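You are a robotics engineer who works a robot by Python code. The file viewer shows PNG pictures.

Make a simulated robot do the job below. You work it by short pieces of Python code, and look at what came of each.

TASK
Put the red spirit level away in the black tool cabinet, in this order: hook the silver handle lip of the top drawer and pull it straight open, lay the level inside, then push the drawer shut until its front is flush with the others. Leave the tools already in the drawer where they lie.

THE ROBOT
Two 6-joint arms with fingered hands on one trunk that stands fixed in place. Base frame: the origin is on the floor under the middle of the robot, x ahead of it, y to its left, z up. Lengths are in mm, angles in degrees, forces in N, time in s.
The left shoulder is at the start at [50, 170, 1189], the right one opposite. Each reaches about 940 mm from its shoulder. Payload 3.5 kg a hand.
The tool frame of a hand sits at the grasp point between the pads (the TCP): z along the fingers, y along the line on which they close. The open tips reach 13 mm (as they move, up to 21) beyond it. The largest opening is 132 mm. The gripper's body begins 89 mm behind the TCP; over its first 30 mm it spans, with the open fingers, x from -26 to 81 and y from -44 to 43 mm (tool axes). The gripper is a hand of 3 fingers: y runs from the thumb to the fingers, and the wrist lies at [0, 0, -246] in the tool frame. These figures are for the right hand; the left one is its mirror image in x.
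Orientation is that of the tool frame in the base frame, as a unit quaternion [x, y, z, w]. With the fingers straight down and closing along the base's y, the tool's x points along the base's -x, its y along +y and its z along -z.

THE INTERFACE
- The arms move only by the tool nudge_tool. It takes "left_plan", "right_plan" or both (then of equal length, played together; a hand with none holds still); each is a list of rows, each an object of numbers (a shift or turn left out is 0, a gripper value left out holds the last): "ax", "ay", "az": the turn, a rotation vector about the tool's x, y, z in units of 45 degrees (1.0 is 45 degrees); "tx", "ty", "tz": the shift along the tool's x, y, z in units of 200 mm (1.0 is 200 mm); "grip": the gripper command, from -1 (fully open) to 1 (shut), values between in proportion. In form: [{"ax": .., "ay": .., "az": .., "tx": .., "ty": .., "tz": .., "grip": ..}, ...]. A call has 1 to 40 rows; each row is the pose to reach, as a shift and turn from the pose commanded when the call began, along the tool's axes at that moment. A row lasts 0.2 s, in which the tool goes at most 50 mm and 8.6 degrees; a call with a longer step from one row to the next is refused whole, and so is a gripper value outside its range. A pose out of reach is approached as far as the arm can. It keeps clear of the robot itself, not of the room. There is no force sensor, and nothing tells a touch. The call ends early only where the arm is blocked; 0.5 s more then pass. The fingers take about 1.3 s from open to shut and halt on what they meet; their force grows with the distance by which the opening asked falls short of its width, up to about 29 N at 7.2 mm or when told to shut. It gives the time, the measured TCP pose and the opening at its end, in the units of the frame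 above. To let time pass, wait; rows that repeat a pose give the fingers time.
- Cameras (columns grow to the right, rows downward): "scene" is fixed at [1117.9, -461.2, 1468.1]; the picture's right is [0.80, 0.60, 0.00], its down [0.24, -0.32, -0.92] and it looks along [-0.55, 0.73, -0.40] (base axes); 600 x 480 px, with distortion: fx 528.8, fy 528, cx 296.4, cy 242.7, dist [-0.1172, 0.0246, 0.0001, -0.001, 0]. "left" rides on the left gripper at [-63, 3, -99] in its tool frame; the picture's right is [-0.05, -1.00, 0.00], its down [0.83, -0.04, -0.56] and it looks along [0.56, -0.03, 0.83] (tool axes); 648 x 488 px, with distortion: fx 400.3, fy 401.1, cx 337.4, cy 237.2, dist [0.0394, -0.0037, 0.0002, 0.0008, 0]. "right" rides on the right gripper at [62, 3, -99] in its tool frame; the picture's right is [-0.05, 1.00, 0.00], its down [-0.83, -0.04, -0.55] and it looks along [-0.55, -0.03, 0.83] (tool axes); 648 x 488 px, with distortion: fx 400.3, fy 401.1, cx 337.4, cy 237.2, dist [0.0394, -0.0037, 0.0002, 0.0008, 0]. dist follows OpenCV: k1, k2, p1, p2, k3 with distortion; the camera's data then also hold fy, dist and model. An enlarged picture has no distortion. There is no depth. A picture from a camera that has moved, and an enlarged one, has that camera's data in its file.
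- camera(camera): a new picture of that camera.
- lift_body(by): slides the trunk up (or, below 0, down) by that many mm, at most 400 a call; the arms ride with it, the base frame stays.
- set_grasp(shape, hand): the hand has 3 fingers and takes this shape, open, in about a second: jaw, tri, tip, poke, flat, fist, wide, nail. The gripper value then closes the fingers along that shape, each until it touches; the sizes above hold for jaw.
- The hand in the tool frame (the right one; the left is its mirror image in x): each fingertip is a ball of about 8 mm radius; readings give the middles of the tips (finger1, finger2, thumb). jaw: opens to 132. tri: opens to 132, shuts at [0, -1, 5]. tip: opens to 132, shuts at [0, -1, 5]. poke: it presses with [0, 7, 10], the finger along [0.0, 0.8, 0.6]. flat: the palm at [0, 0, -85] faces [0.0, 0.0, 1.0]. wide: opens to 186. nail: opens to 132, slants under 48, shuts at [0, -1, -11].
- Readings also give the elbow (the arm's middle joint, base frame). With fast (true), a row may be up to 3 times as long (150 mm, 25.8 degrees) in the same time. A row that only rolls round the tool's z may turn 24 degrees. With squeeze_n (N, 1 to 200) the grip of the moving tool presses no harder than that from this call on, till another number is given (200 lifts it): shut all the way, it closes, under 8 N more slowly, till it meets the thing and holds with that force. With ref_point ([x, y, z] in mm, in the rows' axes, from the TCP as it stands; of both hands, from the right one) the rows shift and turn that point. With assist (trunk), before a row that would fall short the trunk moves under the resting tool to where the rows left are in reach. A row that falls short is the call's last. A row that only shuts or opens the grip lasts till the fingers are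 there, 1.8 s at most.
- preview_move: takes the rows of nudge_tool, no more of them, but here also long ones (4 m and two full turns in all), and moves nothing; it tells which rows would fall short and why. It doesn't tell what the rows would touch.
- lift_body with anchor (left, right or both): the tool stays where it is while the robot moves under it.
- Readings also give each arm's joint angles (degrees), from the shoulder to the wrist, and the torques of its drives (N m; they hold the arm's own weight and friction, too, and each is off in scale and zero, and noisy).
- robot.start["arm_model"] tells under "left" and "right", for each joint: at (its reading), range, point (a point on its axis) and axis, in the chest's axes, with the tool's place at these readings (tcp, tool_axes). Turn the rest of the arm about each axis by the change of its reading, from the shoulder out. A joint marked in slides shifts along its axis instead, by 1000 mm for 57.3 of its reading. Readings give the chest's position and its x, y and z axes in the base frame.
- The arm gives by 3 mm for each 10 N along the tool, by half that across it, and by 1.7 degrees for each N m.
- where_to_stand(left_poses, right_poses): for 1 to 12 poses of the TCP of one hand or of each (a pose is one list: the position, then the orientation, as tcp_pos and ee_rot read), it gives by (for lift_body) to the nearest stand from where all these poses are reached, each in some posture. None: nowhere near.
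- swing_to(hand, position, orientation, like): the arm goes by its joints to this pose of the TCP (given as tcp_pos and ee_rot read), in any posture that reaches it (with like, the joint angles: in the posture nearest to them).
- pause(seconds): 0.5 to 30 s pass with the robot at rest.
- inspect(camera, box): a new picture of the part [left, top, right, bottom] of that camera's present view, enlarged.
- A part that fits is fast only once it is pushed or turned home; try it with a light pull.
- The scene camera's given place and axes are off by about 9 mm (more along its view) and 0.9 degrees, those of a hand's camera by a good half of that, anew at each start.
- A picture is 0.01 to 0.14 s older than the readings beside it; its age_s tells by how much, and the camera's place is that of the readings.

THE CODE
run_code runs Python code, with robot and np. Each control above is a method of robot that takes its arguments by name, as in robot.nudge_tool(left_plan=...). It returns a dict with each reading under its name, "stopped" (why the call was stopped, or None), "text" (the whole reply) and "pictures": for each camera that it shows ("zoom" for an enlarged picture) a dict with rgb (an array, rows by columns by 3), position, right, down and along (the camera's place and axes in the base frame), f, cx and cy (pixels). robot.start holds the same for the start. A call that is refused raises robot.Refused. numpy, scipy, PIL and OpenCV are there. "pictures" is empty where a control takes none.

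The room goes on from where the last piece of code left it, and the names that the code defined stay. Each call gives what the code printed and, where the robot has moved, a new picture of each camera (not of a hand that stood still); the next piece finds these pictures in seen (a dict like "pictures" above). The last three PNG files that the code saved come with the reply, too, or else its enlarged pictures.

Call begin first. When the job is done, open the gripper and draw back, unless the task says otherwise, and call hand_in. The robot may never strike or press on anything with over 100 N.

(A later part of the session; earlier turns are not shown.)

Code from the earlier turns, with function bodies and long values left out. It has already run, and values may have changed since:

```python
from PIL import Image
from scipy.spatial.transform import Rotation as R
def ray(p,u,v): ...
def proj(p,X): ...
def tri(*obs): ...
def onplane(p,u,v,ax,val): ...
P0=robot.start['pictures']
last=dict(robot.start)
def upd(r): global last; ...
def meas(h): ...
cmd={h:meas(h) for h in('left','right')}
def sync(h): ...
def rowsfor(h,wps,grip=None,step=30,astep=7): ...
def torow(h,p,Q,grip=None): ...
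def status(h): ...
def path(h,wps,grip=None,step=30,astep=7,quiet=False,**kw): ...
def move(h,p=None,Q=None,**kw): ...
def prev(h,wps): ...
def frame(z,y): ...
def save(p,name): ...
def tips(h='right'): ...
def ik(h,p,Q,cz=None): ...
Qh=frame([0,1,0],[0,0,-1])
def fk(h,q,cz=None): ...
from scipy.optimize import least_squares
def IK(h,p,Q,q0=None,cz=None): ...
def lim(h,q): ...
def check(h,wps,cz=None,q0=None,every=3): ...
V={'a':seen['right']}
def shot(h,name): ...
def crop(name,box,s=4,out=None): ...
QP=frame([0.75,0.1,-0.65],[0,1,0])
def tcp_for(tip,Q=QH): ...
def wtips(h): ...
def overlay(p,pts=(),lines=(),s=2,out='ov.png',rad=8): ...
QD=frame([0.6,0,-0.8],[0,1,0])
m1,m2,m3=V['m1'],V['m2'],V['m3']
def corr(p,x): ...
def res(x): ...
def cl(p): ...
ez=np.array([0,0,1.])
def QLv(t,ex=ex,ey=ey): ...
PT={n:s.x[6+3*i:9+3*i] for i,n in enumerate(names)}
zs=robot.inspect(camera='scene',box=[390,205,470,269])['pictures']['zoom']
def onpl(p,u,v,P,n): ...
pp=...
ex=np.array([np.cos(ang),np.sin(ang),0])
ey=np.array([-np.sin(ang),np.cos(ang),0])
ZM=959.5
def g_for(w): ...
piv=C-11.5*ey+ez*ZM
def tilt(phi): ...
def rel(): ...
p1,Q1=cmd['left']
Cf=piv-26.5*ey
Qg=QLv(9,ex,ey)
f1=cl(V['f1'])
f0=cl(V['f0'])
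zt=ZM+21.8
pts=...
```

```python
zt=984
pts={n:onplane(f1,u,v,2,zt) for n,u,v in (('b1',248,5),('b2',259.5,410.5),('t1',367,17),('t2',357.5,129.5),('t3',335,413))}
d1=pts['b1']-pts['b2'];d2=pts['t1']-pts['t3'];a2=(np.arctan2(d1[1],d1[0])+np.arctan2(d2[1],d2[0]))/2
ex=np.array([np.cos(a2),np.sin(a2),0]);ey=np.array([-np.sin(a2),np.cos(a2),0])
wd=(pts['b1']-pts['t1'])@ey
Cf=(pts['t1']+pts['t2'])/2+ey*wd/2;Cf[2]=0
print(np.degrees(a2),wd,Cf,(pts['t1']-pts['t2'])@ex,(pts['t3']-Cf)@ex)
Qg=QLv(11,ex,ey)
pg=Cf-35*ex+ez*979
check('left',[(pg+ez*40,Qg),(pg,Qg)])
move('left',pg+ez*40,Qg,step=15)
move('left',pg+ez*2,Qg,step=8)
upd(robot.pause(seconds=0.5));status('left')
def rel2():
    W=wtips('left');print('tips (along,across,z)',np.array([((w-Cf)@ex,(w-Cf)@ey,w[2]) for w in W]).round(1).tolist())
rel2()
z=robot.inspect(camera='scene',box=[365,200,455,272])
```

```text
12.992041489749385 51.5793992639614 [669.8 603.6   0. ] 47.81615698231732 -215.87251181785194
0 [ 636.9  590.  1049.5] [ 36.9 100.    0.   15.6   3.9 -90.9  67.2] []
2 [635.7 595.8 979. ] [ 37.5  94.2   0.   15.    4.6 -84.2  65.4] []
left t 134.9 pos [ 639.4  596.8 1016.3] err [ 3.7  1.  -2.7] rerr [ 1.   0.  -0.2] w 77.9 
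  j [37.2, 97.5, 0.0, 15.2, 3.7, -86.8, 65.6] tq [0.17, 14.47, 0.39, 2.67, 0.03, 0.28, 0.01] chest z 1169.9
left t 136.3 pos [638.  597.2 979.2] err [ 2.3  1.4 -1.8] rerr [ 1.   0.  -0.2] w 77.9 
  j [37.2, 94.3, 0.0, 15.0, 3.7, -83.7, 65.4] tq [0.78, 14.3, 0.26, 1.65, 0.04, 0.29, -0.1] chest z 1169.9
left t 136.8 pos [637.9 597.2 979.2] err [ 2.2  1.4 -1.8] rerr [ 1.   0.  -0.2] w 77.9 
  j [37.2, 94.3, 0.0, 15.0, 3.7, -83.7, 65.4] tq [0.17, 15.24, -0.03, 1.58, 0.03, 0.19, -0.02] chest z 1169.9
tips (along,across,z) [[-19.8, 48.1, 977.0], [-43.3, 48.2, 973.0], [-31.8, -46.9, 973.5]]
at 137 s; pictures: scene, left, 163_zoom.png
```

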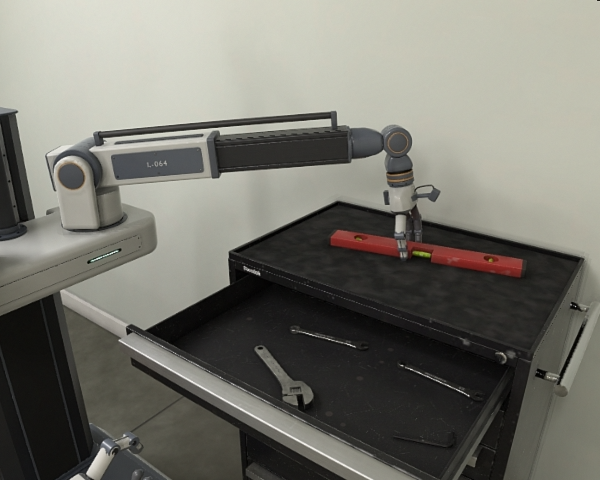

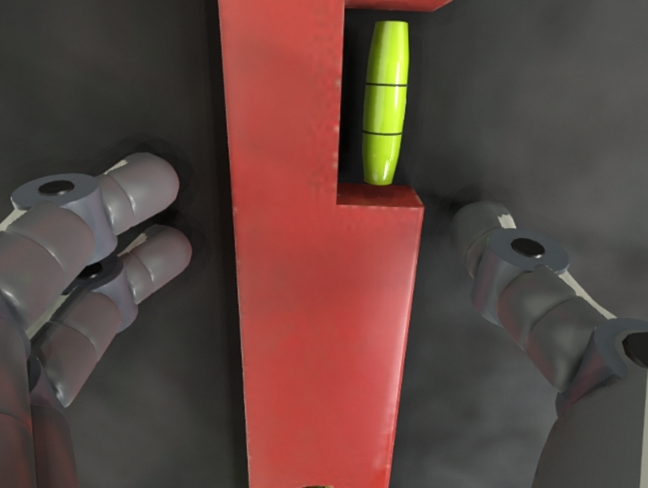

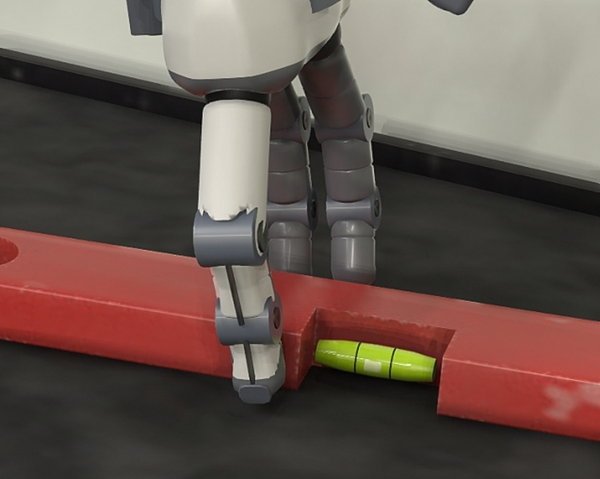

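```python
f2=cl(seen['left']);V['f2']=seen['left']
X,e=tri((f0,345,124),(f1,357.5,129.5),(f2,423.5,207.5));print(X,e,(X-Cf)@ex,(X-Cf)@ey)
X,e=tri((f0,288,115),(f1,309.5,127.5),(f2,336.5,204));print(X,e,(X-Cf)@ex,(X-Cf)@ey)
X,e=tri((f0,384,122),(f2,412,185));print(X,e,(X-Cf)@ex,(X-Cf)@ey)
move('left',cmd['left'][0]-1.5*ex,None)
r=upd(robot.nudge_tool(left_plan=[{'grip':g_for(58)}]*2))
r=upd(robot.nudge_tool(left_plan=[{'grip':1}]*3,squeeze_n=200));tips('left');rel2();status('left')
shot('left','f3')
move('left',cmd['left'][0]+15*ez,None,step=4)
upd(robot.pause(seconds=1));tips('left');status('left')
z=robot.inspect(camera='scene',box=[320,150,540,326]);save(z['pictures']['zoom'],'z.png')
```

```text
[652.2 573.6 983.4] [1.1, 0.5, 1.1] -23.903624734021978 -25.288828472654764
[647.  596.5 983.4] [0.6, 0.7, 1.2] -23.844784160453894 -1.8584269416336134
[652.4 573.5 962.4] [1.2, 1.2] -23.694863072271296 -25.46011206545441
left t 137.3 pos [636.5 595.6 980.2] err [ 2.3  0.2 -0.8] rerr [ 1.   0.  -0.2] w 77.9 
  j [37.3, 94.4, 0.0, 14.9, 3.7, -83.8, 65.4] tq [0.35, 15.22, 0.31, 1.7, 0.04, 0.18, -0.05] chest z 1169.9
140.7 jaw [[-12.3, 29.7, 4.4], [12.6, 30.3, 4.9], [-0.3, -32.4, 3.9]] 46.5
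tips (along,across,z) [[-21.3, 29.5, 978.4], [-45.7, 30.2, 973.2], [-33.3, -32.6, 975.4]]
left t 140.7 pos [636.4 595.7 979.8] err [ 2.2  0.3 -1.2] rerr [ 1.   0.3 -0.1] w 46.5 
  j [37.3, 94.4, 0.0, 14.9, 3.7, -83.7, 65.3] tq [1.29, 17.32, 0.55, 2.16, -0.01, 0.3, 0.01] chest z 1169.8
left t 142.0 pos [635.  596.7 995.7] err [ 0.8  1.3 -0.3] rerr [ 0.8 -0.2 -0.1] w 46.5 
  j [37.5, 95.7, 0.0, 14.9, 4.1, -85.0, 65.3] tq [0.75, 17.43, 0.22, 2.88, 0.17, 0.53, -0.05] chest z 1169.8
143.0 jaw [[-12.3, 29.7, 4.4], [12.6, 30.3, 4.9], [-0.3, -32.4, 3.9]] 46.5
left t 143.0 pos [634.9 596.6 995.5] err [ 0.7  1.2 -0.5] rerr [ 0.8 -0.2 -0.1] w 46.5 
  j [37.5, 95.7, 0.0, 14.9, 4.1, -85.0, 65.3] tq [0.28, 17.9, 0.84, 3.21, 0.14, 0.55, -0.02] chest z 1169.8
at 143 s; pictures: scene, left, f3.png, z.png
```

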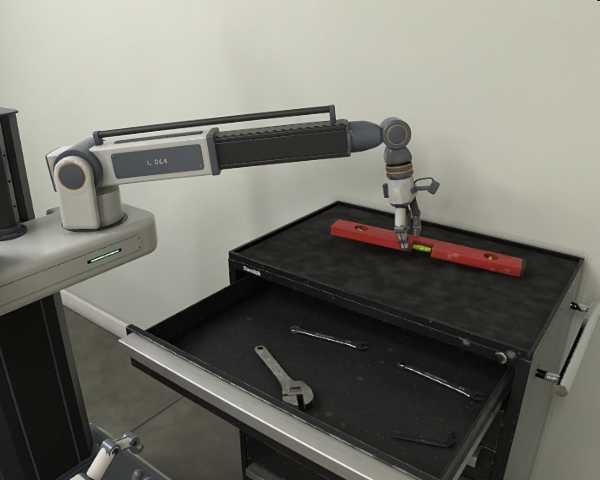

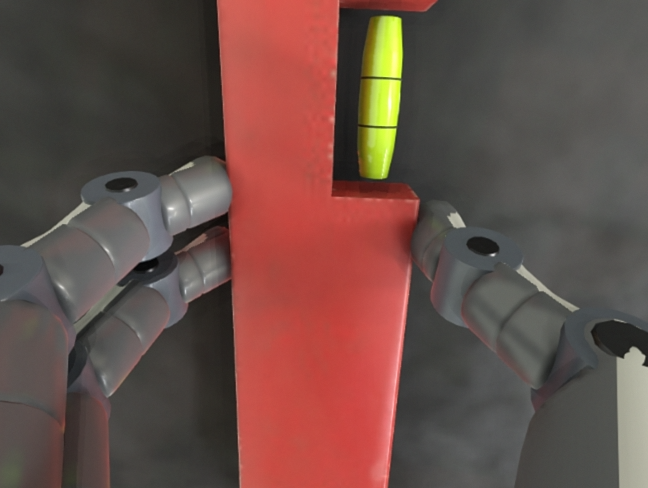

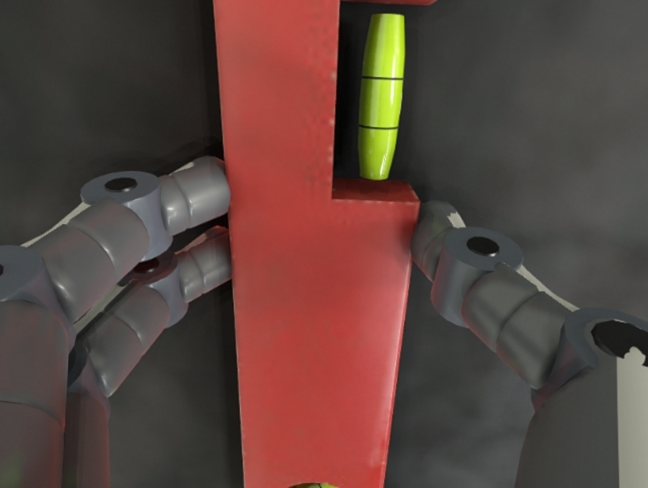

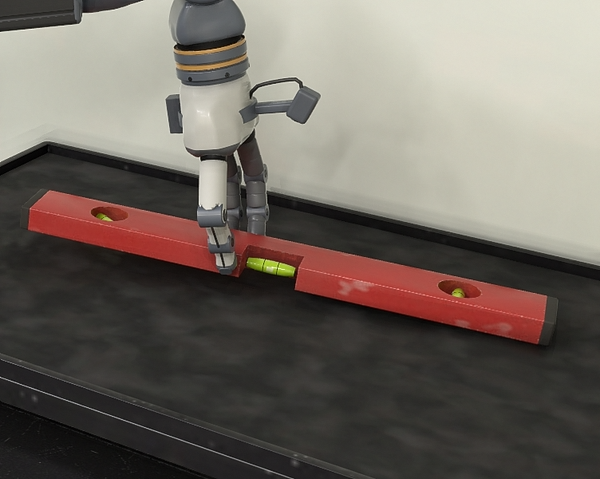

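```python
za=z['pictures']['zoom']
move('left',cmd['left'][0]+12*ez,None,step=3)
zb=robot.inspect(camera='scene',box=[320,150,540,326])['pictures']['zoom']
upd(robot.pause(seconds=3));tips('left');status('left')
zc=robot.inspect(camera='scene',box=[320,150,540,326])['pictures']['zoom']
im=np.vstack([np.asarray(q['rgb'])[150:370] for q in (za,zb,zc)]).astype(np.uint8)
Image.fromarray(im).resize((1200,1320),Image.BICUBIC).save('z.png')
```

```text
left t 144.1 pos [ 635.2  595.5 1006.8] err [ 1.   0.1 -1.2] rerr [ 0.7 -0.1 -0.1] w 46.5 
  j [37.4, 96.6, 0.0, 14.9, 4.0, -85.9, 65.4] tq [0.22, 17.87, 0.27, 2.94, 0.19, 0.54, 0.0] chest z 1169.8
147.1 jaw [[-12.3, 29.7, 4.4], [12.6, 30.3, 4.9], [-0.3, -32.4, 3.9]] 46.5
left t 147.1 pos [ 635.2  595.6 1006.7] err [ 1.   0.2 -1.3] rerr [ 0.7 -0.1 -0.1] w 46.5 
  j [37.4, 96.6, 0.0, 14.9, 4.0, -85.9, 65.4] tq [0.59, 17.76, 0.22, 2.99, 0.15, 0.55, -0.01] chest z 1169.8
at 147 s; pictures: scene, left, z.png
```

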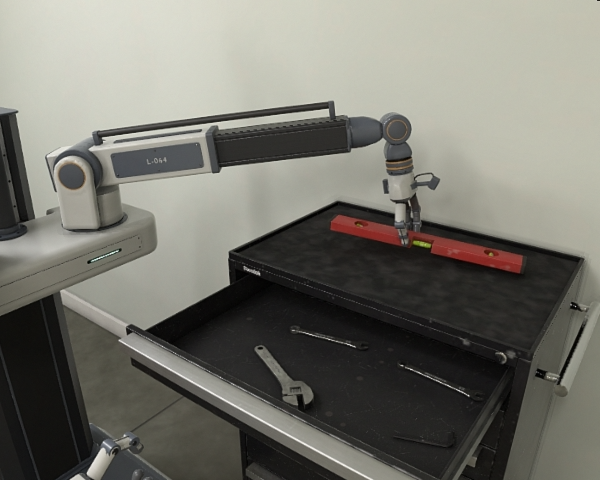

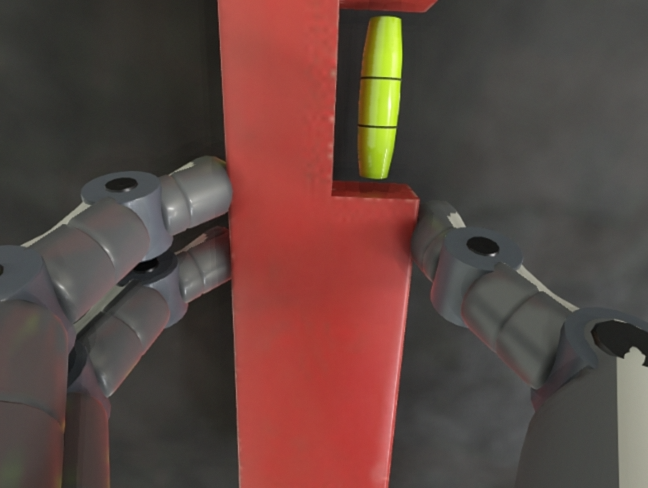

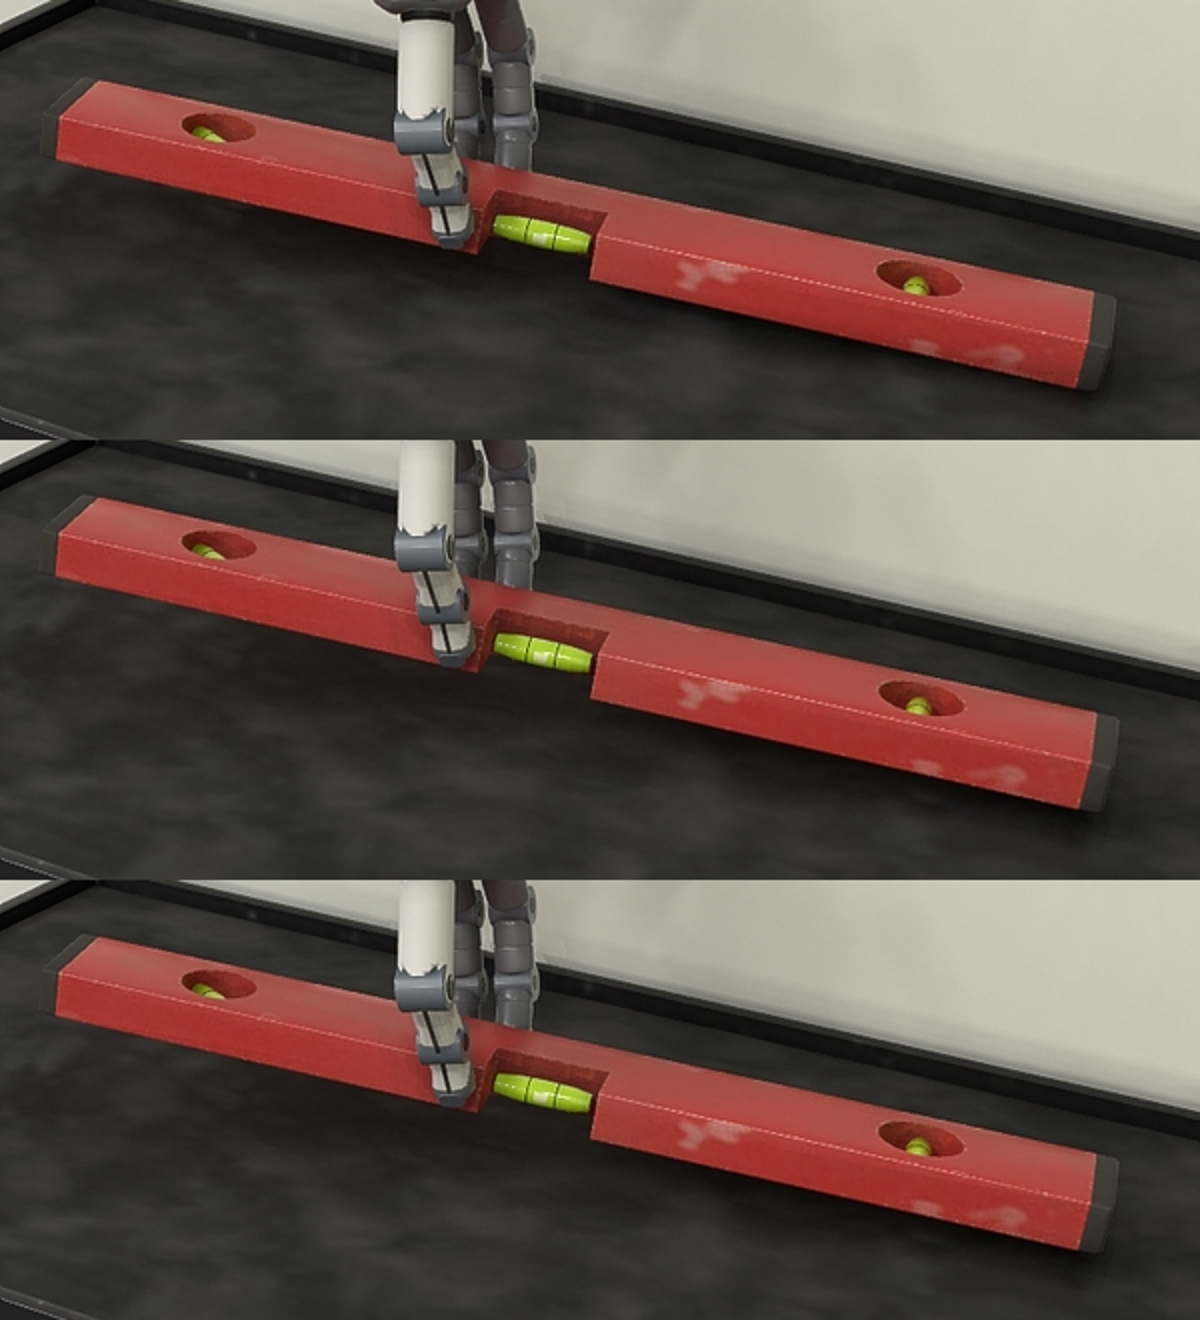

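```python
for nm,u,v,x in (('18 fDIP',176,183,-21),('18 fPIP',36,264,-21),('46 fDIP',121,185,-21),('46 fPIP',-12,272,-21),('46 tDIP',483,246,-10),('46 tPIP',624,334,-11)):
    print(nm,onplane(cl(pp),u,v,0,x))
pc,Qc=cmd['left']
Qd=R.from_rotvec([0,-np.radians(2.0),0])*R.from_rotvec([0,0,-a2])*Qc
print(Qd.as_matrix().round(3).tolist())
check('left',[(pc+ez*40,Qc),([616,262,1045],Qd),([616,262,870],Qd)])
move('left',pc+ez*40,Qc,step=8)
path('left',[([628,500,1048],R.from_rotvec([0,0,-a2*0.3])*Qc),([616,260,1045],Qd)],step=14,astep=2)
upd(robot.pause(seconds=0.7));tips('left');status('left')
z=robot.inspect(camera='scene',box=[200,180,540,452])
```

```text
18 fDIP [-21.   34.2 -13.5]
18 fPIP [-21.   46.6 -43.2]
46 fDIP [-21.   45.2 -15.5]
46 fPIP [-21.   52.2 -45.4]
46 tDIP [-10.  -36.7 -18.3]
46 tPIP [-11.  -52.7 -45.6]
[[-0.974, -0.0, 0.225], [0.0, 1.0, 0.0], [-0.225, 0.0, -0.974]]
0 [ 634.2  595.4 1048. ] [ 37.6  99.9   0.   15.4   4.6 -89.9  65.8] []
3 [ 628.1  484.3 1047. ] [ 30.1 100.8   0.   11.6   4.3 -90.   69. ] []
6 [ 622.1  373.1 1046. ] [ 20.9 101.7   0.    8.5   3.6 -90.   73.8] []
9 [ 616.  262. 1045.] [ 10.1 102.4   0.    6.3   2.3 -89.6  80.1] []
12 [616. 262. 940.] [ 10.1  91.    0.    5.6   2.3 -78.2  79.7] []
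14 [616. 262. 870.] [ 10.1  83.3   0.    5.8   2.4 -70.5  79.3] []
left t 148.5 pos [ 637.1  597.4 1047.4] err [ 2.9  2.  -0.6] rerr [ 0.7 -0.1 -0.1] w 46.5 
  j [37.4, 100.0, 0.0, 15.4, 4.0, -89.2, 65.7] tq [0.62, 17.71, 0.27, 4.61, 0.2, 0.54, 0.01] chest z 1169.8
left t 153.9 pos [ 616.1  258.2 1039.6] err [ 0.1 -1.8 -5.4] rerr [ 0.9 -0.3 -0.2] w 46.2 
  j [9.4, 102.1, 0.0, 6.1, 1.3, -88.7, 80.3] tq [0.49, 13.53, 0.15, 6.65, 0.11, 0.81, -0.09] chest z 1169.8
154.6 jaw [[-12.3, 29.7, 4.4], [12.6, 30.3, 4.9], [-0.3, -32.4, 3.9]] 46.2
left t 154.6 pos [ 616.3  258.5 1039.7] err [ 0.3 -1.5 -5.3] rerr [ 0.9 -0.4 -0.2] w 46.2 
  j [9.4, 102.1, 0.0, 6.1, 1.4, -88.7, 80.3] tq [0.68, 13.66, 0.76, 5.92, 0.03, 0.65, -0.05] chest z 1169.8
at 155 s; pictures: scene, left, 181_zoom.png
```

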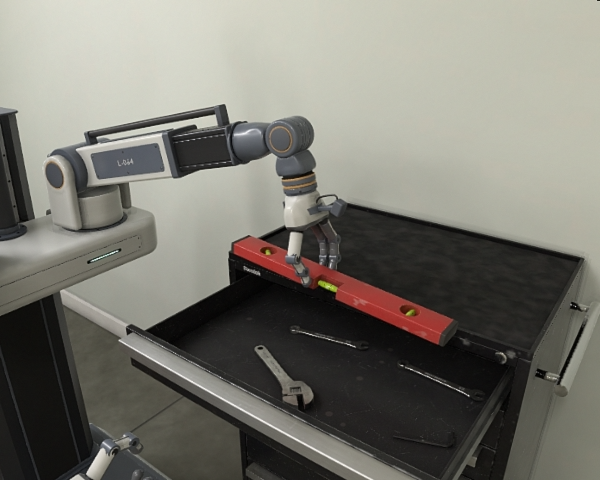

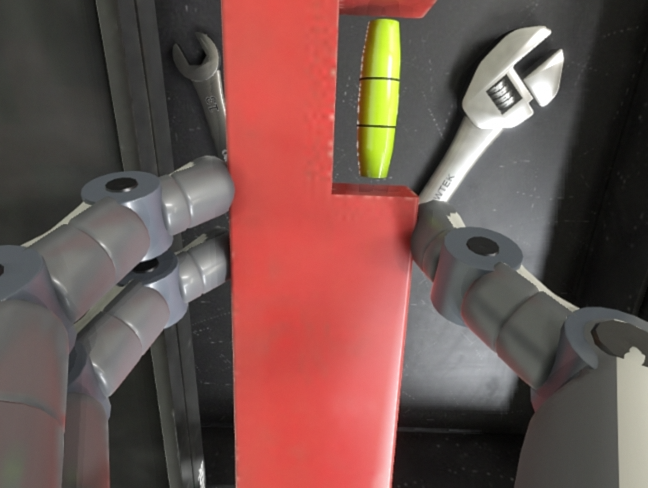

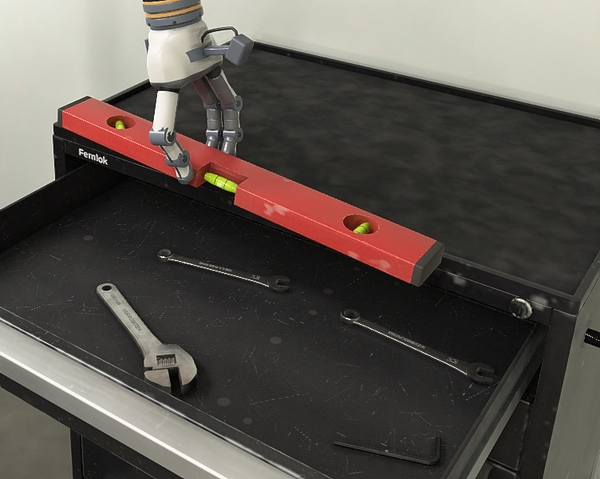

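```python
zd=z['pictures']['zoom']
sk=[(zd,165,254,[522.3,314,856]),(zd,350,316,[764.5,335.6,858]),(zd,106,288,[513.3,212.5,857]),(zd,276,340,PT['s1']),(zd,312,312,PT['s3']),(zd,223,402,PT['s2']),(zd,245,421,PT['s4']),
(zs,190,198,PT['nnf']),(zs,204,175,PT['nnb']),(zs,348,218,PT['nff']),(zs,358,198,PT['nfb']),(P0['scene'],229,252,[310.8,342.3,965.3])]
def corrS(p,x):
    Rm=R.from_rotvec(np.radians(x[3:6]));return dict(p,position=p['position']+x[:3],right=Rm.apply(p['right']),down=Rm.apply(p['down']),along=Rm.apply(p['along']))
def resS(x):
    o=[x[:3]/7,x[3:]/0.7]
    for p,u,v,X in sk:o.append((proj(corrS(p,x),X)[0]-[u,v])/p['f']*1200/1.5)
    return np.concatenate(o)
s=least_squares(resS,np.zeros(6));XS=s.x;print(XS.round(2).tolist(),s.fun[6:].round(1))
def cs(p):return corrS(p,XS)
Lh,Wh,Th=215.9,25.3,10.7
def fitlevel(obs,x0):
    def f(x):
        Rm=R.from_euler('ZYX',x[3:],degrees=True);o=[]
        for p,u,v,X in obs:
            Xw=x[:3]+Rm.apply(X);o.append((proj(p,Xw)[0]-[u,v])/p['f']*np.linalg.norm(Xw-p['position']))
        return np.concatenate(o)
    s=least_squares(f,x0);print('centre',s.x[:3],'yaw,pitch,roll',s.x[3:].round(2).tolist(),'res',s.fun);return s.x
hc=cl(seen['left'])
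obs=[(cs(zd),62,111,[-Lh,-Wh,Th]),(cs(zd),91,97,[-Lh,Wh,Th]),(cs(zd),414,265,[Lh,-Wh,Th]),(cs(zd),438,240,[Lh,Wh,Th]),(cs(zd),410,283,[Lh,-Wh,-Th]),(cs(zd),63,127,[-Lh,-Wh,-Th]),
(hc,418,197,[-23.9,-Wh,Th]),(hc,332,194,[-23.9,-1.9,Th]),(hc,409,185,[-23.9,-Wh,-Th])]
x=fitlevel(obs,[650,260,1030,0,0,0])
```

```text
[-16.69, 16.72, -2.43, 0.27, 0.02, 0.3] [ 0.2  0.4 -1.   0.4  0.6  0.5 -1.1 -0.4  0.1  0.2 -0.4 -1.4  1.   0.1
  0.5  0.2  0.2 -0.1 -0.4  0.1  0.1 -0.4  0.3  0.5]
centre [ 650.   258.6 1028.1] yaw,pitch,roll [0.37, 5.06, 0.78] res [ 0.6 -0.1  0.8 -0.1  1.  -0.5 -1.5  0.1  0.6  0.4 -0.8  0.3  0.7 -0.
  0.9  0.3 -1.2  0.1]
at 155 s; pictures: none, as the robot has not moved
```

```python
Qd2=R.from_rotvec([0,-np.radians(4.5),0])*R.from_rotvec([-np.radians(0.6),0,-np.radians(0.3)])*Qd
path('left',[([616,263,1000],Qd2),([616,263,910],Qd2)],step=8,astep=1)
upd(robot.pause(seconds=0.5));tips('left');status('left')
z=robot.inspect(camera='scene',box=[200,200,540,472])
```

```text
left t 158.6 pos [615.4 261.9 902.7] err [-0.6 -1.1 -7.3] rerr [ 1.  -0.3 -0.4] w 46.2 
  j [10.7, 86.4, 0.0, 4.5, 3.2, -68.9, 77.8] tq [0.59, 13.24, 0.6, -2.3, 0.07, 0.92, -0.02] chest z 1169.8
159.1 jaw [[-12.3, 29.7, 4.4], [12.3, 29.1, 3.5], [-0.3, -32.4, 3.9]] 46.2
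left t 159.1 pos [615.2 261.8 902.9] err [-0.8 -1.2 -7.1] rerr [ 1.  -0.3 -0.4] w 46.2 
  j [10.7, 86.4, 0.0, 4.5, 3.2, -68.9, 77.8] tq [0.59, 13.41, 0.34, -2.16, 0.11, 0.84, -0.05] chest z 1169.8
at 159 s; pictures: scene, left, 185_zoom.png
```

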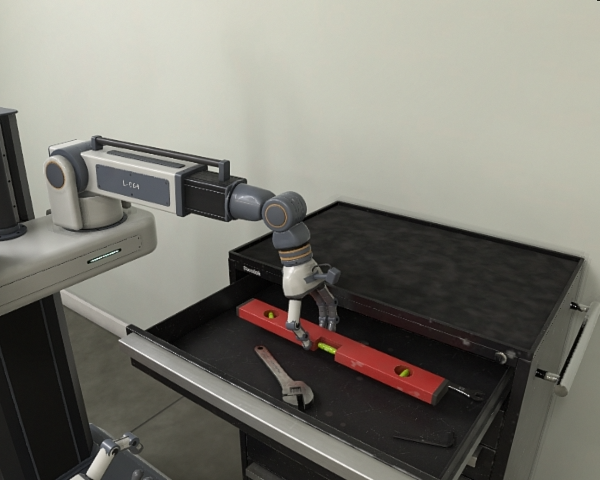

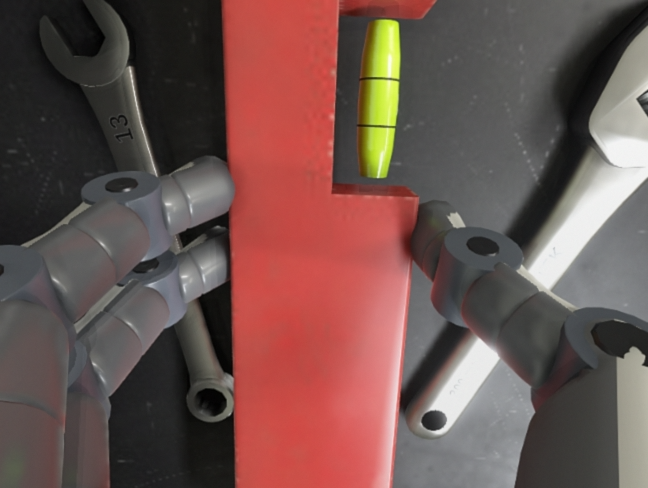

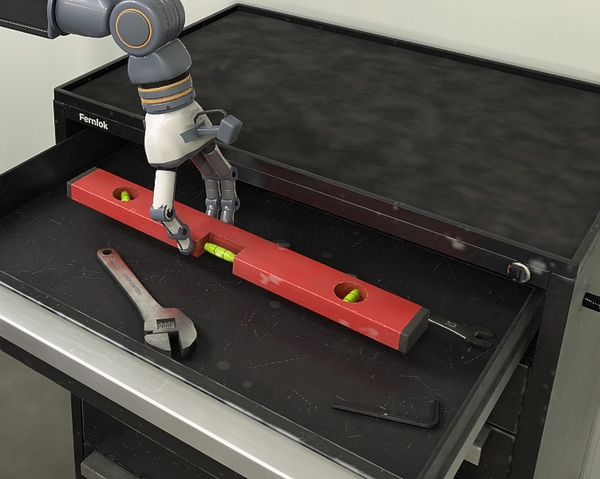

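```python
zd2=z['pictures']['zoom'];hc=cl(seen['left'])
obs=[(cs(zd2),71,184,[-Lh,-Wh,Th]),(cs(zd2),99,168,[-Lh,Wh,Th]),(cs(zd2),400,332,[Lh,-Wh,Th]),(cs(zd2),423,306,[Lh,Wh,Th]),(cs(zd2),397,350,[Lh,-Wh,-Th]),(cs(zd2),72,199,[-Lh,-Wh,-Th]),
(hc,419,196,[-23.9,-Wh,Th]),(hc,332,193,[-23.9,-1.9,Th]),(hc,408,185,[-23.9,-Wh,-Th])]
x=fitlevel(obs,[650,260,900,0,0,0])
print(tri((cl(m1),206.5,392),(cl(m2),249,294),(hc,210,399)),tri((cl(m1),306,402),(cl(m2),350.5,305),(hc,433.5,420)))
print('ring edge',onplane(hc,233,398,2,857),'wrench edge',onplane(hc,405,415,2,857))
```

```text
centre [649.6 263.1 894.5] yaw,pitch,roll [-0.47, 1.05, -0.56] res [ 0.4 -0.2 -0.2  0.2  0.1 -0.  -1.8 -0.1  0.3 -0.4 -0.4 -0.3  0.1 -0.7
  0.4 -0.6 -0.8 -0.7]
(array([522.3, 314.1, 858.9]), [0.7, 0.8, 0.4]) (array([514.6, 212.7, 861.6]), [1.1, 0.9, 0.4])
ring edge [521.  304.1 857. ] wrench edge [512.6 224.7 857. ]
at 159 s; pictures: none, as the robot has not moved
```

```python
move('left',[616,264,886],Qd2,step=5)
for zz in (883,880,877.5):
    move('left',[616,264,zz],Qd2,step=1.5)
tips('left')
z=robot.inspect(camera='scene',box=[200,200,540,472])
```

```text
left t 160.4 pos [616.1 265.1 880.2] err [ 0.1  1.1 -5.8] rerr [ 1.  -0.2 -0.4] w 46.2 
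  j [10.8, 83.8, 0.0, 4.7, 3.3, -66.3, 77.5] tq [0.37, 12.9, 0.61, -3.27, 0.15, 0.95, -0.05] chest z 1169.8
left t 161.0 pos [617.4 266.2 877.1] err [ 1.4  2.2 -5.9] rerr [ 1.  -0.2 -0.4] w 46.2 
  j [10.9, 83.5, 0.0, 4.8, 3.3, -65.9, 77.4] tq [0.54, 13.31, 0.61, -3.62, 0.16, 0.83, -0.02] chest z 1169.8
left t 161.5 pos [616.1 266.7 875.1] err [ 0.1  2.7 -4.9] rerr [ 1.  -0.2 -0.4] w 46.2 
  j [10.9, 83.1, 0.0, 4.8, 3.4, -65.6, 77.4] tq [0.71, 13.42, 0.11, -3.67, 0.15, 0.93, -0.07] chest z 1169.8
left t 162.4 pos [616.7 264.8 872.3] err [ 0.7  0.8 -5.2] rerr [ 1.  -0.2 -0.4] w 46.2 
  j [10.8, 82.8, 0.0, 4.7, 3.3, -65.2, 77.5] tq [0.68, 13.19, 0.51, -3.42, 0.09, 0.83, 0.0] chest z 1169.8
162.4 jaw [[-12.3, 29.7, 4.4], [11.9, 29.5, 4.2], [-0.3, -32.4, 3.9]] 46.2
at 162 s; pictures: scene, left, 191_zoom.png
```

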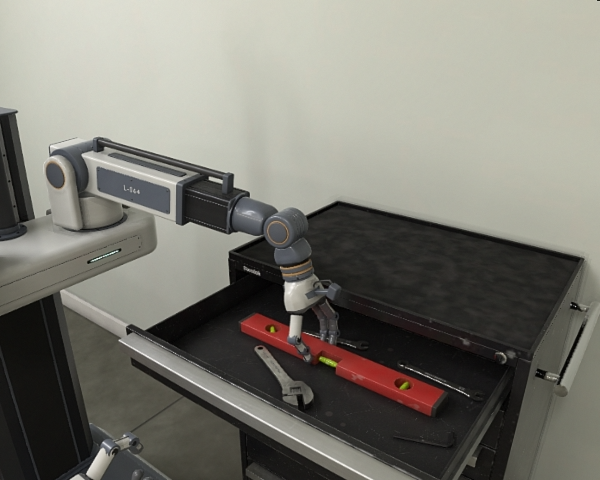

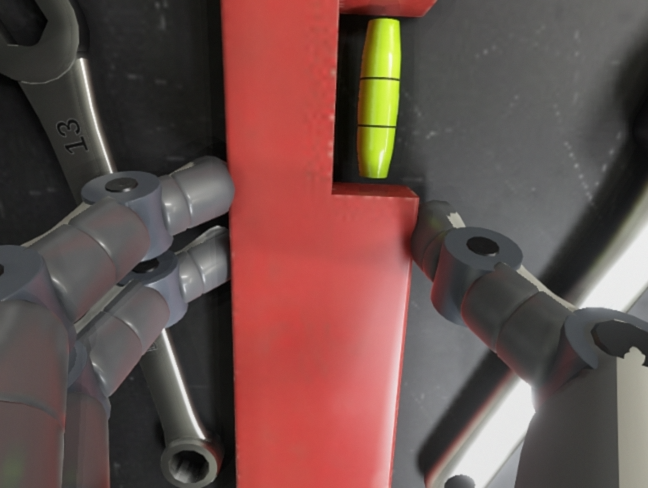

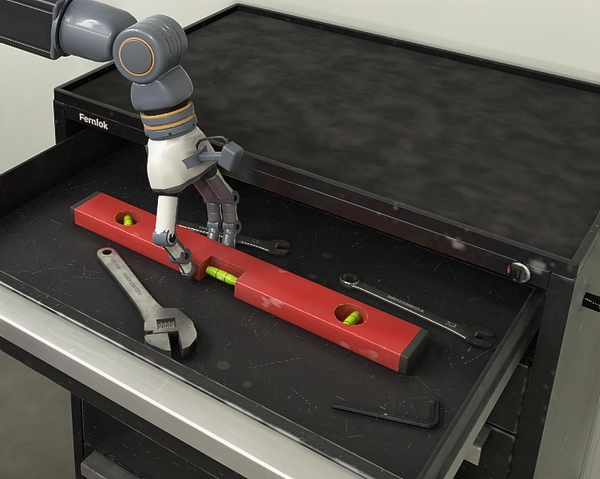

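```python
for zz in (875,872.5,870):
    move('left',[616,263.5,zz],Qd2,step=1.5)
    if last['left_joint torques'][1]<11.5: break
upd(robot.pause(seconds=0.5));status('left');tips('left');print(wtips('left'))
z=robot.inspect(camera='scene',box=[225,290,465,440])
```

```text
left t 163.0 pos [615.6 264.9 871.6] err [-0.4  1.4 -3.4] rerr [ 1.2 -0.3 -0.5] w 46.2 
  j [10.8, 82.6, 0.0, 4.7, 3.2, -64.9, 77.5] tq [0.44, 9.18, 0.39, -3.78, -0.05, 0.09, 0.09] chest z 1170.6
left t 163.5 pos [615.5 264.9 871.6] err [-0.5  1.4 -3.4] rerr [ 1.3 -0.5 -0.4] w 46.2 
  j [10.8, 82.6, 0.0, 4.7, 3.2, -64.9, 77.5] tq [0.41, 9.73, 0.43, -3.75, 0.04, -0.04, 0.0] chest z 1170.5
163.5 jaw [[-12.3, 29.7, 4.4], [11.7, 29.2, 5.0], [-0.3, -32.4, 3.9]] 46.2
[[628.9 294.4 871.6]
 [606.3 294.3 863.6]
 [616.6 232.5 867.6]]
at 163 s; pictures: scene, 195_zoom.png
```

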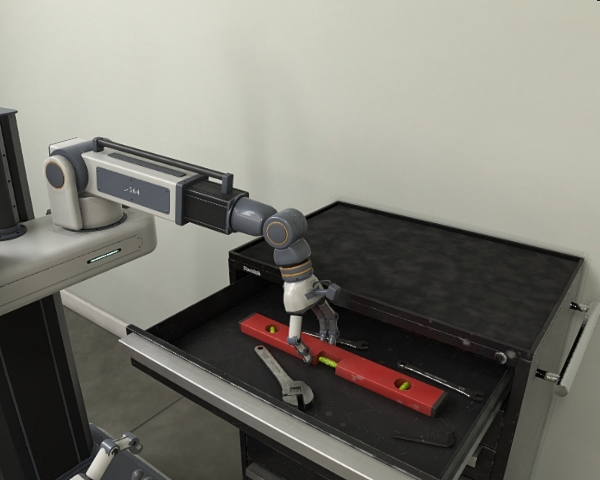

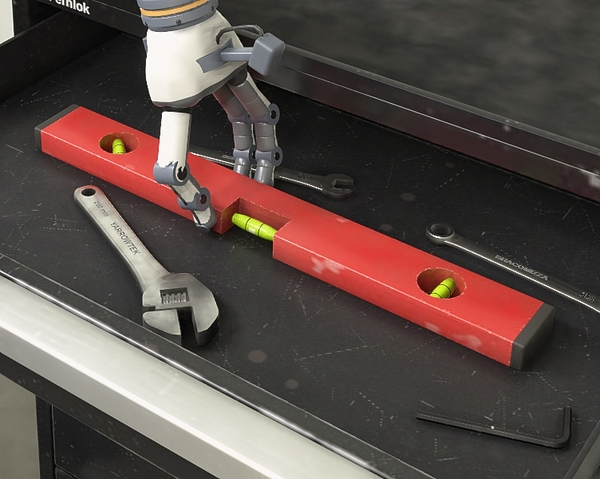

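```python
r=upd(robot.nudge_tool(left_plan=[{'grip':g_for(52)},{'grip':g_for(58)},{'grip':g_for(58)}]));tips('left');status('left')
path('left',[([615,262,900],Qd2),([612,240,930],Qd2)],step=6)
move('left',[620,220,1080],Qd2,step=20)
move('left',[690,230,1200],QD,grip=-1)
robot.pause(seconds=0.5);shot('left','n1')
z=robot.inspect(camera='scene',box=[200,200,540,472])
```

```text
165.0 jaw [[-12.2, 35.0, 5.3], [12.8, 35.9, 4.3], [-0.7, -38.3, 3.7]] 56.9
left t 165.0 pos [614.8 263.2 870.2] err [-1.2 -0.3 -4.8] rerr [ 1.   0.1 -0.4] w 56.9 
  j [10.8, 82.6, 0.0, 4.8, 3.3, -65.4, 77.5] tq [1.07, 10.33, 0.52, -2.86, -0.15, 0.25, -0.04] chest z 1170.5
left t 168.4 pos [612.  240.  923.5] err [ 0.   0.  -6.5] rerr [ 0.8  0.1 -0.4] w 57.1 
  j [8.2, 88.7, 0.0, 4.1, 2.4, -71.3, 80.6] tq [0.69, 10.45, 0.36, -0.98, 0.09, 0.43, -0.09] chest z 1170.4
left t 170.4 pos [ 617.2  218.4 1073.7] err [-2.8 -1.6 -6.3] rerr [ 1.   0.1 -0.4] w 57.1 
  j [5.5, 105.6, 0.0, 5.4, 1.5, -88.2, 83.9] tq [0.94, 10.88, 0.51, 6.38, 0.03, 0.31, -0.01] chest z 1170.4
left t 171.8 pos [ 689.4  228.6 1195.4] err [-0.6 -1.4 -4.6] rerr [ 0.8  0.  -0.6] w 130.9 
  j [6.7, 114.2, 0.0, 7.0, 3.8, -77.6, 82.9] tq [0.5, 11.1, 0.45, 9.84, 0.12, 0.78, -0.05] chest z 1170.4
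at 172 s; pictures: scene, left, n1.png
```

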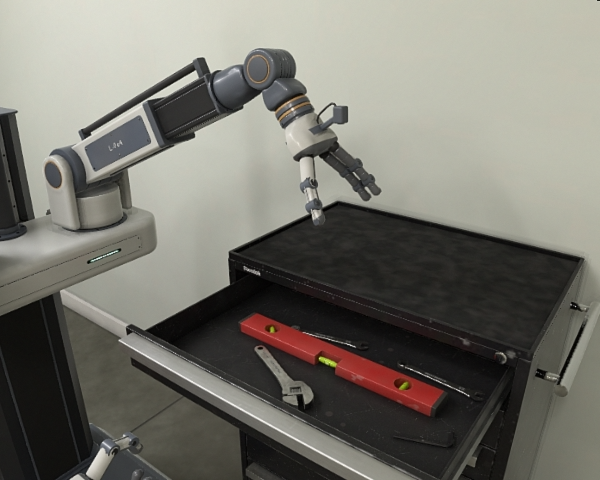

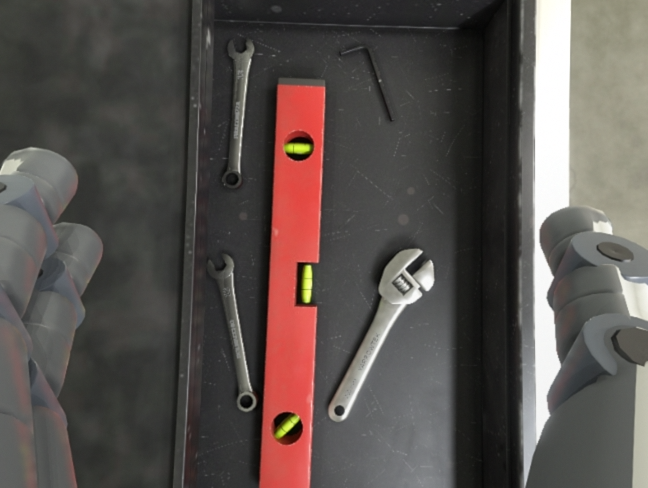

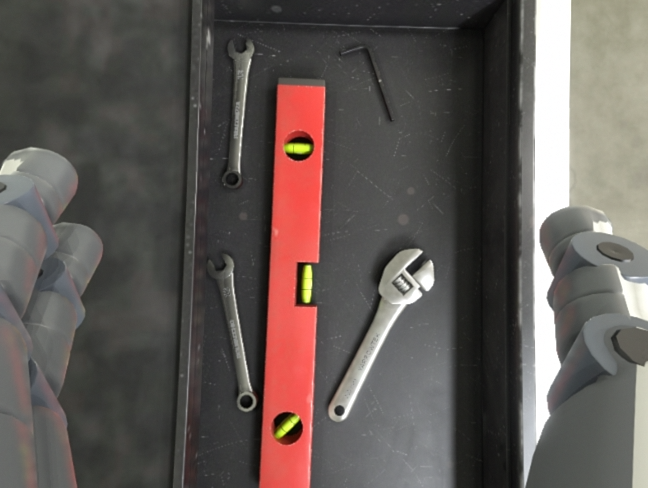

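```python
n1=cl(V['n1'])
print('ringA',onplane(n1,232.5,180,2,858),'ringB',onplane(n1,246,402,2,858),'hole',onplane(n1,340,410.5,2,860))
move('left',[680,330,1225],QP)
r=upd(robot.lift_body(by=-165,anchor='both'));sync('left');sync('right')
r=upd(robot.set_grasp(shape='jaw',hand='right'));tips()
move('right',[600,-90,915],Qh)
r=upd(robot.nudge_tool(right_plan=[{'grip':g_for(20)}]*2));tips()
move('right',[648,-45,931],Qh,step=20)
upd(robot.pause(seconds=0.5));print(wtips('right'));status('right')
p=shot('right','p1')
overlay(p,wtips('right'),[([357,-4,z],[700,-4,z]) for z in (901,924)],out='ov1.png',s=1)
```

```text
ringA [766.5 336.3 858. ] ringB [523.3 313.8 858. ] hole [515.7 211.2 860. ]
left t 173.6 pos [ 678.3  328.  1222.6] err [-1.7 -2.  -2.4] rerr [ 0.8 -0.4 -0.3] w 130.9 
  j [16.8, 114.6, 0.0, 4.9, 7.3, -65.3, 75.2] tq [-0.17, 10.32, 0.4, 9.83, 0.0, 0.96, 0.0] chest z 1170.5
177.7 jaw [[11.7, 73.9, 5.5], [-11.5, 72.8, 5.0], [-0.4, -73.1, 5.1]] 127.9
right t 179.4 pos [599.1 -90.2 914.3] err [-0.9 -0.2 -0.7] rerr [ 0.2  0.2 -0.3] w 131.9 
  j [16.9, 80.5, 0.0, 9.2, 87.4, -106.4, 80.3] tq [-0.22, 10.5, 0.37, -5.36, 0.89, -0.16, -0.07] chest z 1010.0
182.3 jaw [[12.4, 18.7, 5.1], [-12.1, 16.9, 5.0], [-0.2, -19.0, 3.4]] 19.1
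right t 183.6 pos [648.4 -43.9 932.6] err [0.4 1.1 1.6] rerr [ 0.2  0.2 -0.2] w 19.4 
  j [11.5, 82.7, 0.0, 11.1, 88.7, -101.2, 82.7] tq [-0.76, 11.5, 0.71, -4.59, 0.95, -0.02, 0.0] chest z 1010.0
[[661.  -39.3 913.6]
 [636.3 -39.6 914.4]
 [648.5 -41.1 951.3]]
right t 184.1 pos [648.6 -44.4 932.3] err [0.6 0.6 1.3] rerr [ 0.2  0.2 -0.3] w 19.4 
  j [11.6, 82.6, 0.0, 11.1, 88.7, -101.2, 82.7] tq [-0.45, 11.08, 0.49, -4.68, 0.87, -0.07, -0.01] chest z 1010.0
at 184 s; pictures: scene, right, left, p1.png, ov1.png
```

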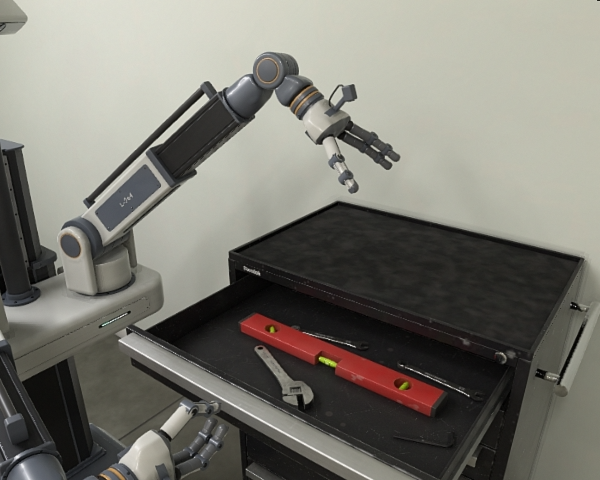

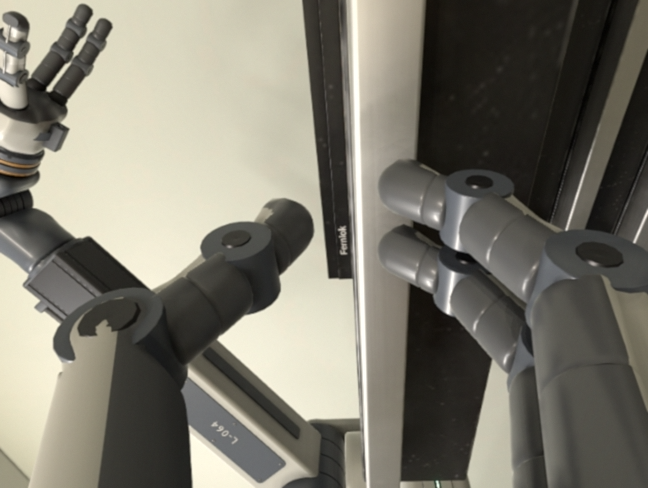

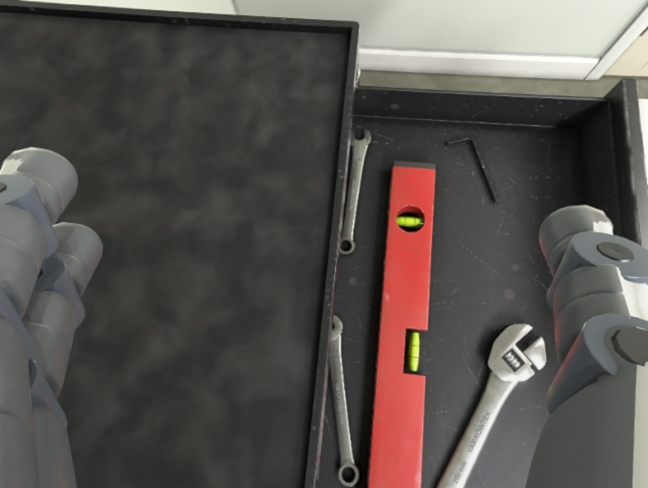

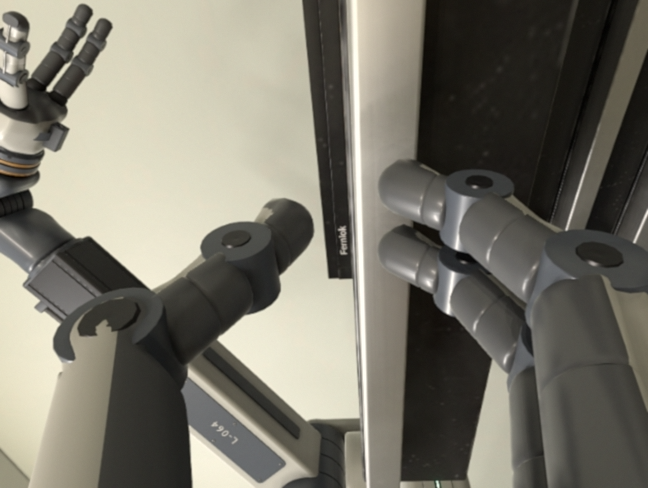

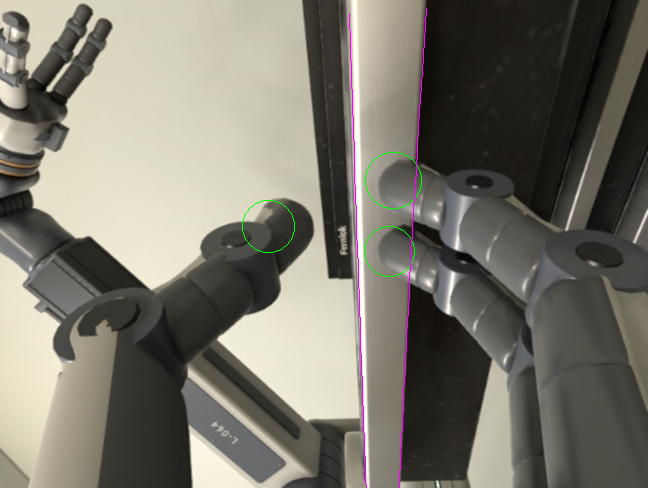

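```python
path('right',[([648,-22,933],Qh)],step=8)
path('right',[([648,0,933],Qh)],step=3)
for y in (120,240):
    move('right',[648,y,933],Qh,step=10);tips()
    if abs(meas('right')[0][1]-y)>8:break
shot('left','q1')
```

```text
right t 185.1 pos [649.4 -23.8 933. ] err [ 1.4 -1.8  0. ] rerr [ 0.2  0.2 -0.3] w 19.4 
  j [9.5, 82.7, 0.0, 10.9, 89.0, -99.2, 82.8] tq [-0.79, 10.94, 0.97, -4.01, 0.94, 0.03, -0.01] chest z 1010.0
right t 187.1 pos [649.5  -4.7 932. ] err [ 1.5 -4.7 -1. ] rerr [ 0.1  0.3 -0.2] w 19.5 
  j [7.6, 82.8, 0.0, 10.7, 89.1, -97.3, 82.9] tq [-4.57, 11.71, 0.41, -3.93, 1.05, 0.22, 0.02] chest z 1010.0
right t 189.9 pos [647.2 116.4 935.8] err [-0.8 -3.6  2.8] rerr [-0.   0.2 -0.2] w 19.4 
  j [-3.9, 82.8, 0.0, 10.4, 90.6, -85.9, 82.9] tq [-3.89, 11.99, 0.84, -4.61, 1.03, -0.12, 0.06] chest z 1010.0
189.9 jaw [[11.8, 19.7, 6.0], [-11.1, 18.3, 6.0], [-0.2, -19.0, 3.4]] 19.4
right t 192.7 pos [649.5 237.8 934.1] err [ 1.5 -2.2  1.1] rerr [-0.1  0.2 -0.2] w 19.1 
  j [-15.1, 83.0, 0.0, 11.6, 91.9, -74.8, 82.9] tq [-3.98, 12.29, 0.65, -3.46, 1.04, 0.01, -0.01] chest z 1010.0
192.7 jaw [[11.7, 17.7, 6.4], [-11.1, 18.3, 6.0], [-0.2, -19.0, 3.4]] 19.1
at 193 s; pictures: scene, right, q1.png
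```

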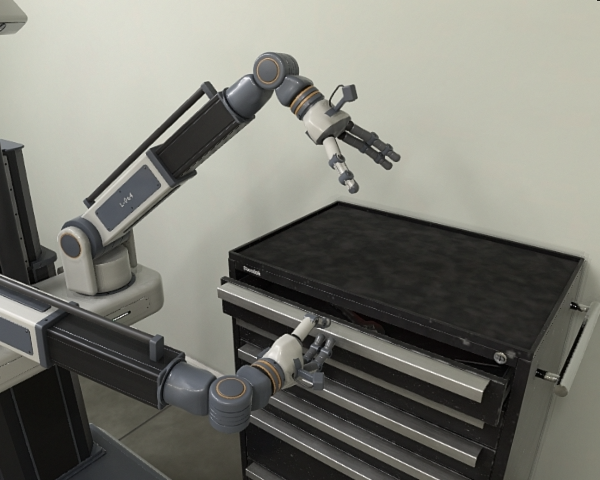

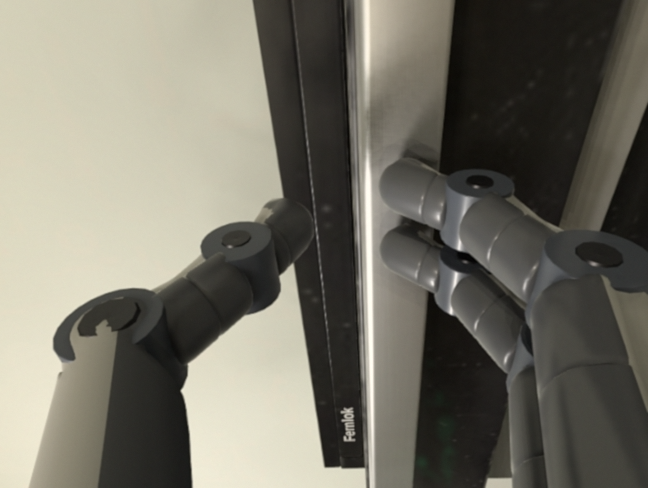

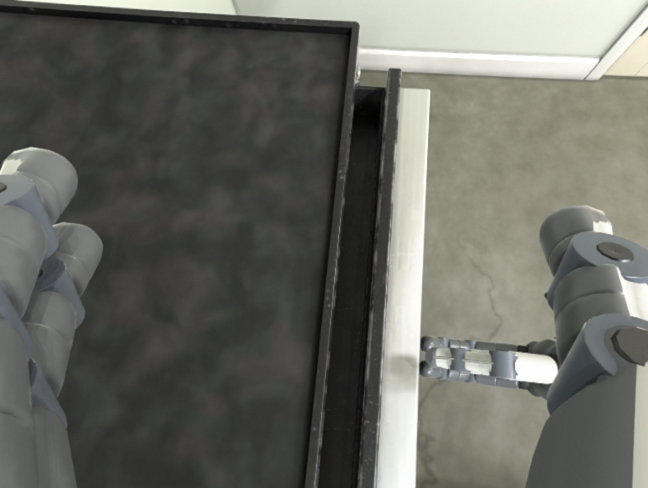

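```python
move('right',[648,275,932],Qh,step=5)
for y in (283,289,293,296,299):
    move('right',[648,y,932],Qh,step=2)
    if y-meas('right')[0][1]>6.5 and y>290:break
tips()
shot('left','q2')
z=robot.inspect(camera='scene',box=[440,320,560,420]);save(z['pictures']['zoom'],'z.png')
```

```text
right t 194.8 pos [648.7 273.8 932.6] err [ 0.7 -1.2  0.6] rerr [-0.   0.2 -0.2] w 19.8 
  j [-18.2, 83.0, 0.0, 12.2, 92.5, -71.7, 82.7] tq [-3.16, 11.23, 0.6, -1.74, 0.81, 0.11, -0.03] chest z 1010.0
right t 196.3 pos [648.5 282.3 931.9] err [ 0.5 -0.7 -0.1] rerr [ 0.2  0.2 -0.3] w 20.4 
  j [-19.0, 83.0, 0.0, 12.4, 92.7, -70.9, 82.6] tq [-0.49, 12.12, 0.72, -4.54, 0.89, -0.06, 0.02] chest z 1010.0
right t 197.3 pos [649.5 289.  932.5] err [1.5 0.  0.5] rerr [ 0.2  0.2 -0.3] w 20.3 
  j [-19.6, 83.0, 0.0, 12.5, 92.7, -70.3, 82.6] tq [-0.94, 12.12, 0.72, -4.19, 0.89, -0.06, -0.04] chest z 1010.0
right t 198.2 pos [648.7 290.5 931.8] err [ 0.7 -2.5 -0.2] rerr [ 0.   0.2 -0.2] w 20.5 
  j [-19.7, 83.0, 0.0, 12.5, 92.6, -70.2, 82.7] tq [-4.54, 13.42, 0.61, -0.63, 1.01, 0.05, 0.03] chest z 1010.0
right t 199.2 pos [648.8 290.4 931.4] err [ 0.8 -5.6 -0.6] rerr [-0.1  0.2 -0.2] w 19.3 
  j [-19.7, 83.0, 0.0, 12.5, 92.4, -70.1, 82.8] tq [-7.2, 14.13, 0.45, 2.99, 1.2, 0.32, -0.02] chest z 1010.0
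right t 200.1 pos [648.8 290.6 931.4] err [ 0.8 -8.4 -0.6] rerr [-0.3  0.2 -0.4] w 19.7 
  j [-19.8, 83.1, 0.0, 12.6, 92.2, -70.0, 83.0] tq [-11.94, 14.17, 0.8, 8.06, 1.29, 0.46, -0.02] chest z 1010.3
200.1 jaw [[12.1, 18.7, 5.1], [-11.7, 16.9, 5.0], [-0.2, -19.0, 3.4]] 19.7
at 200 s; pictures: scene, right, q2.png, z.png
```

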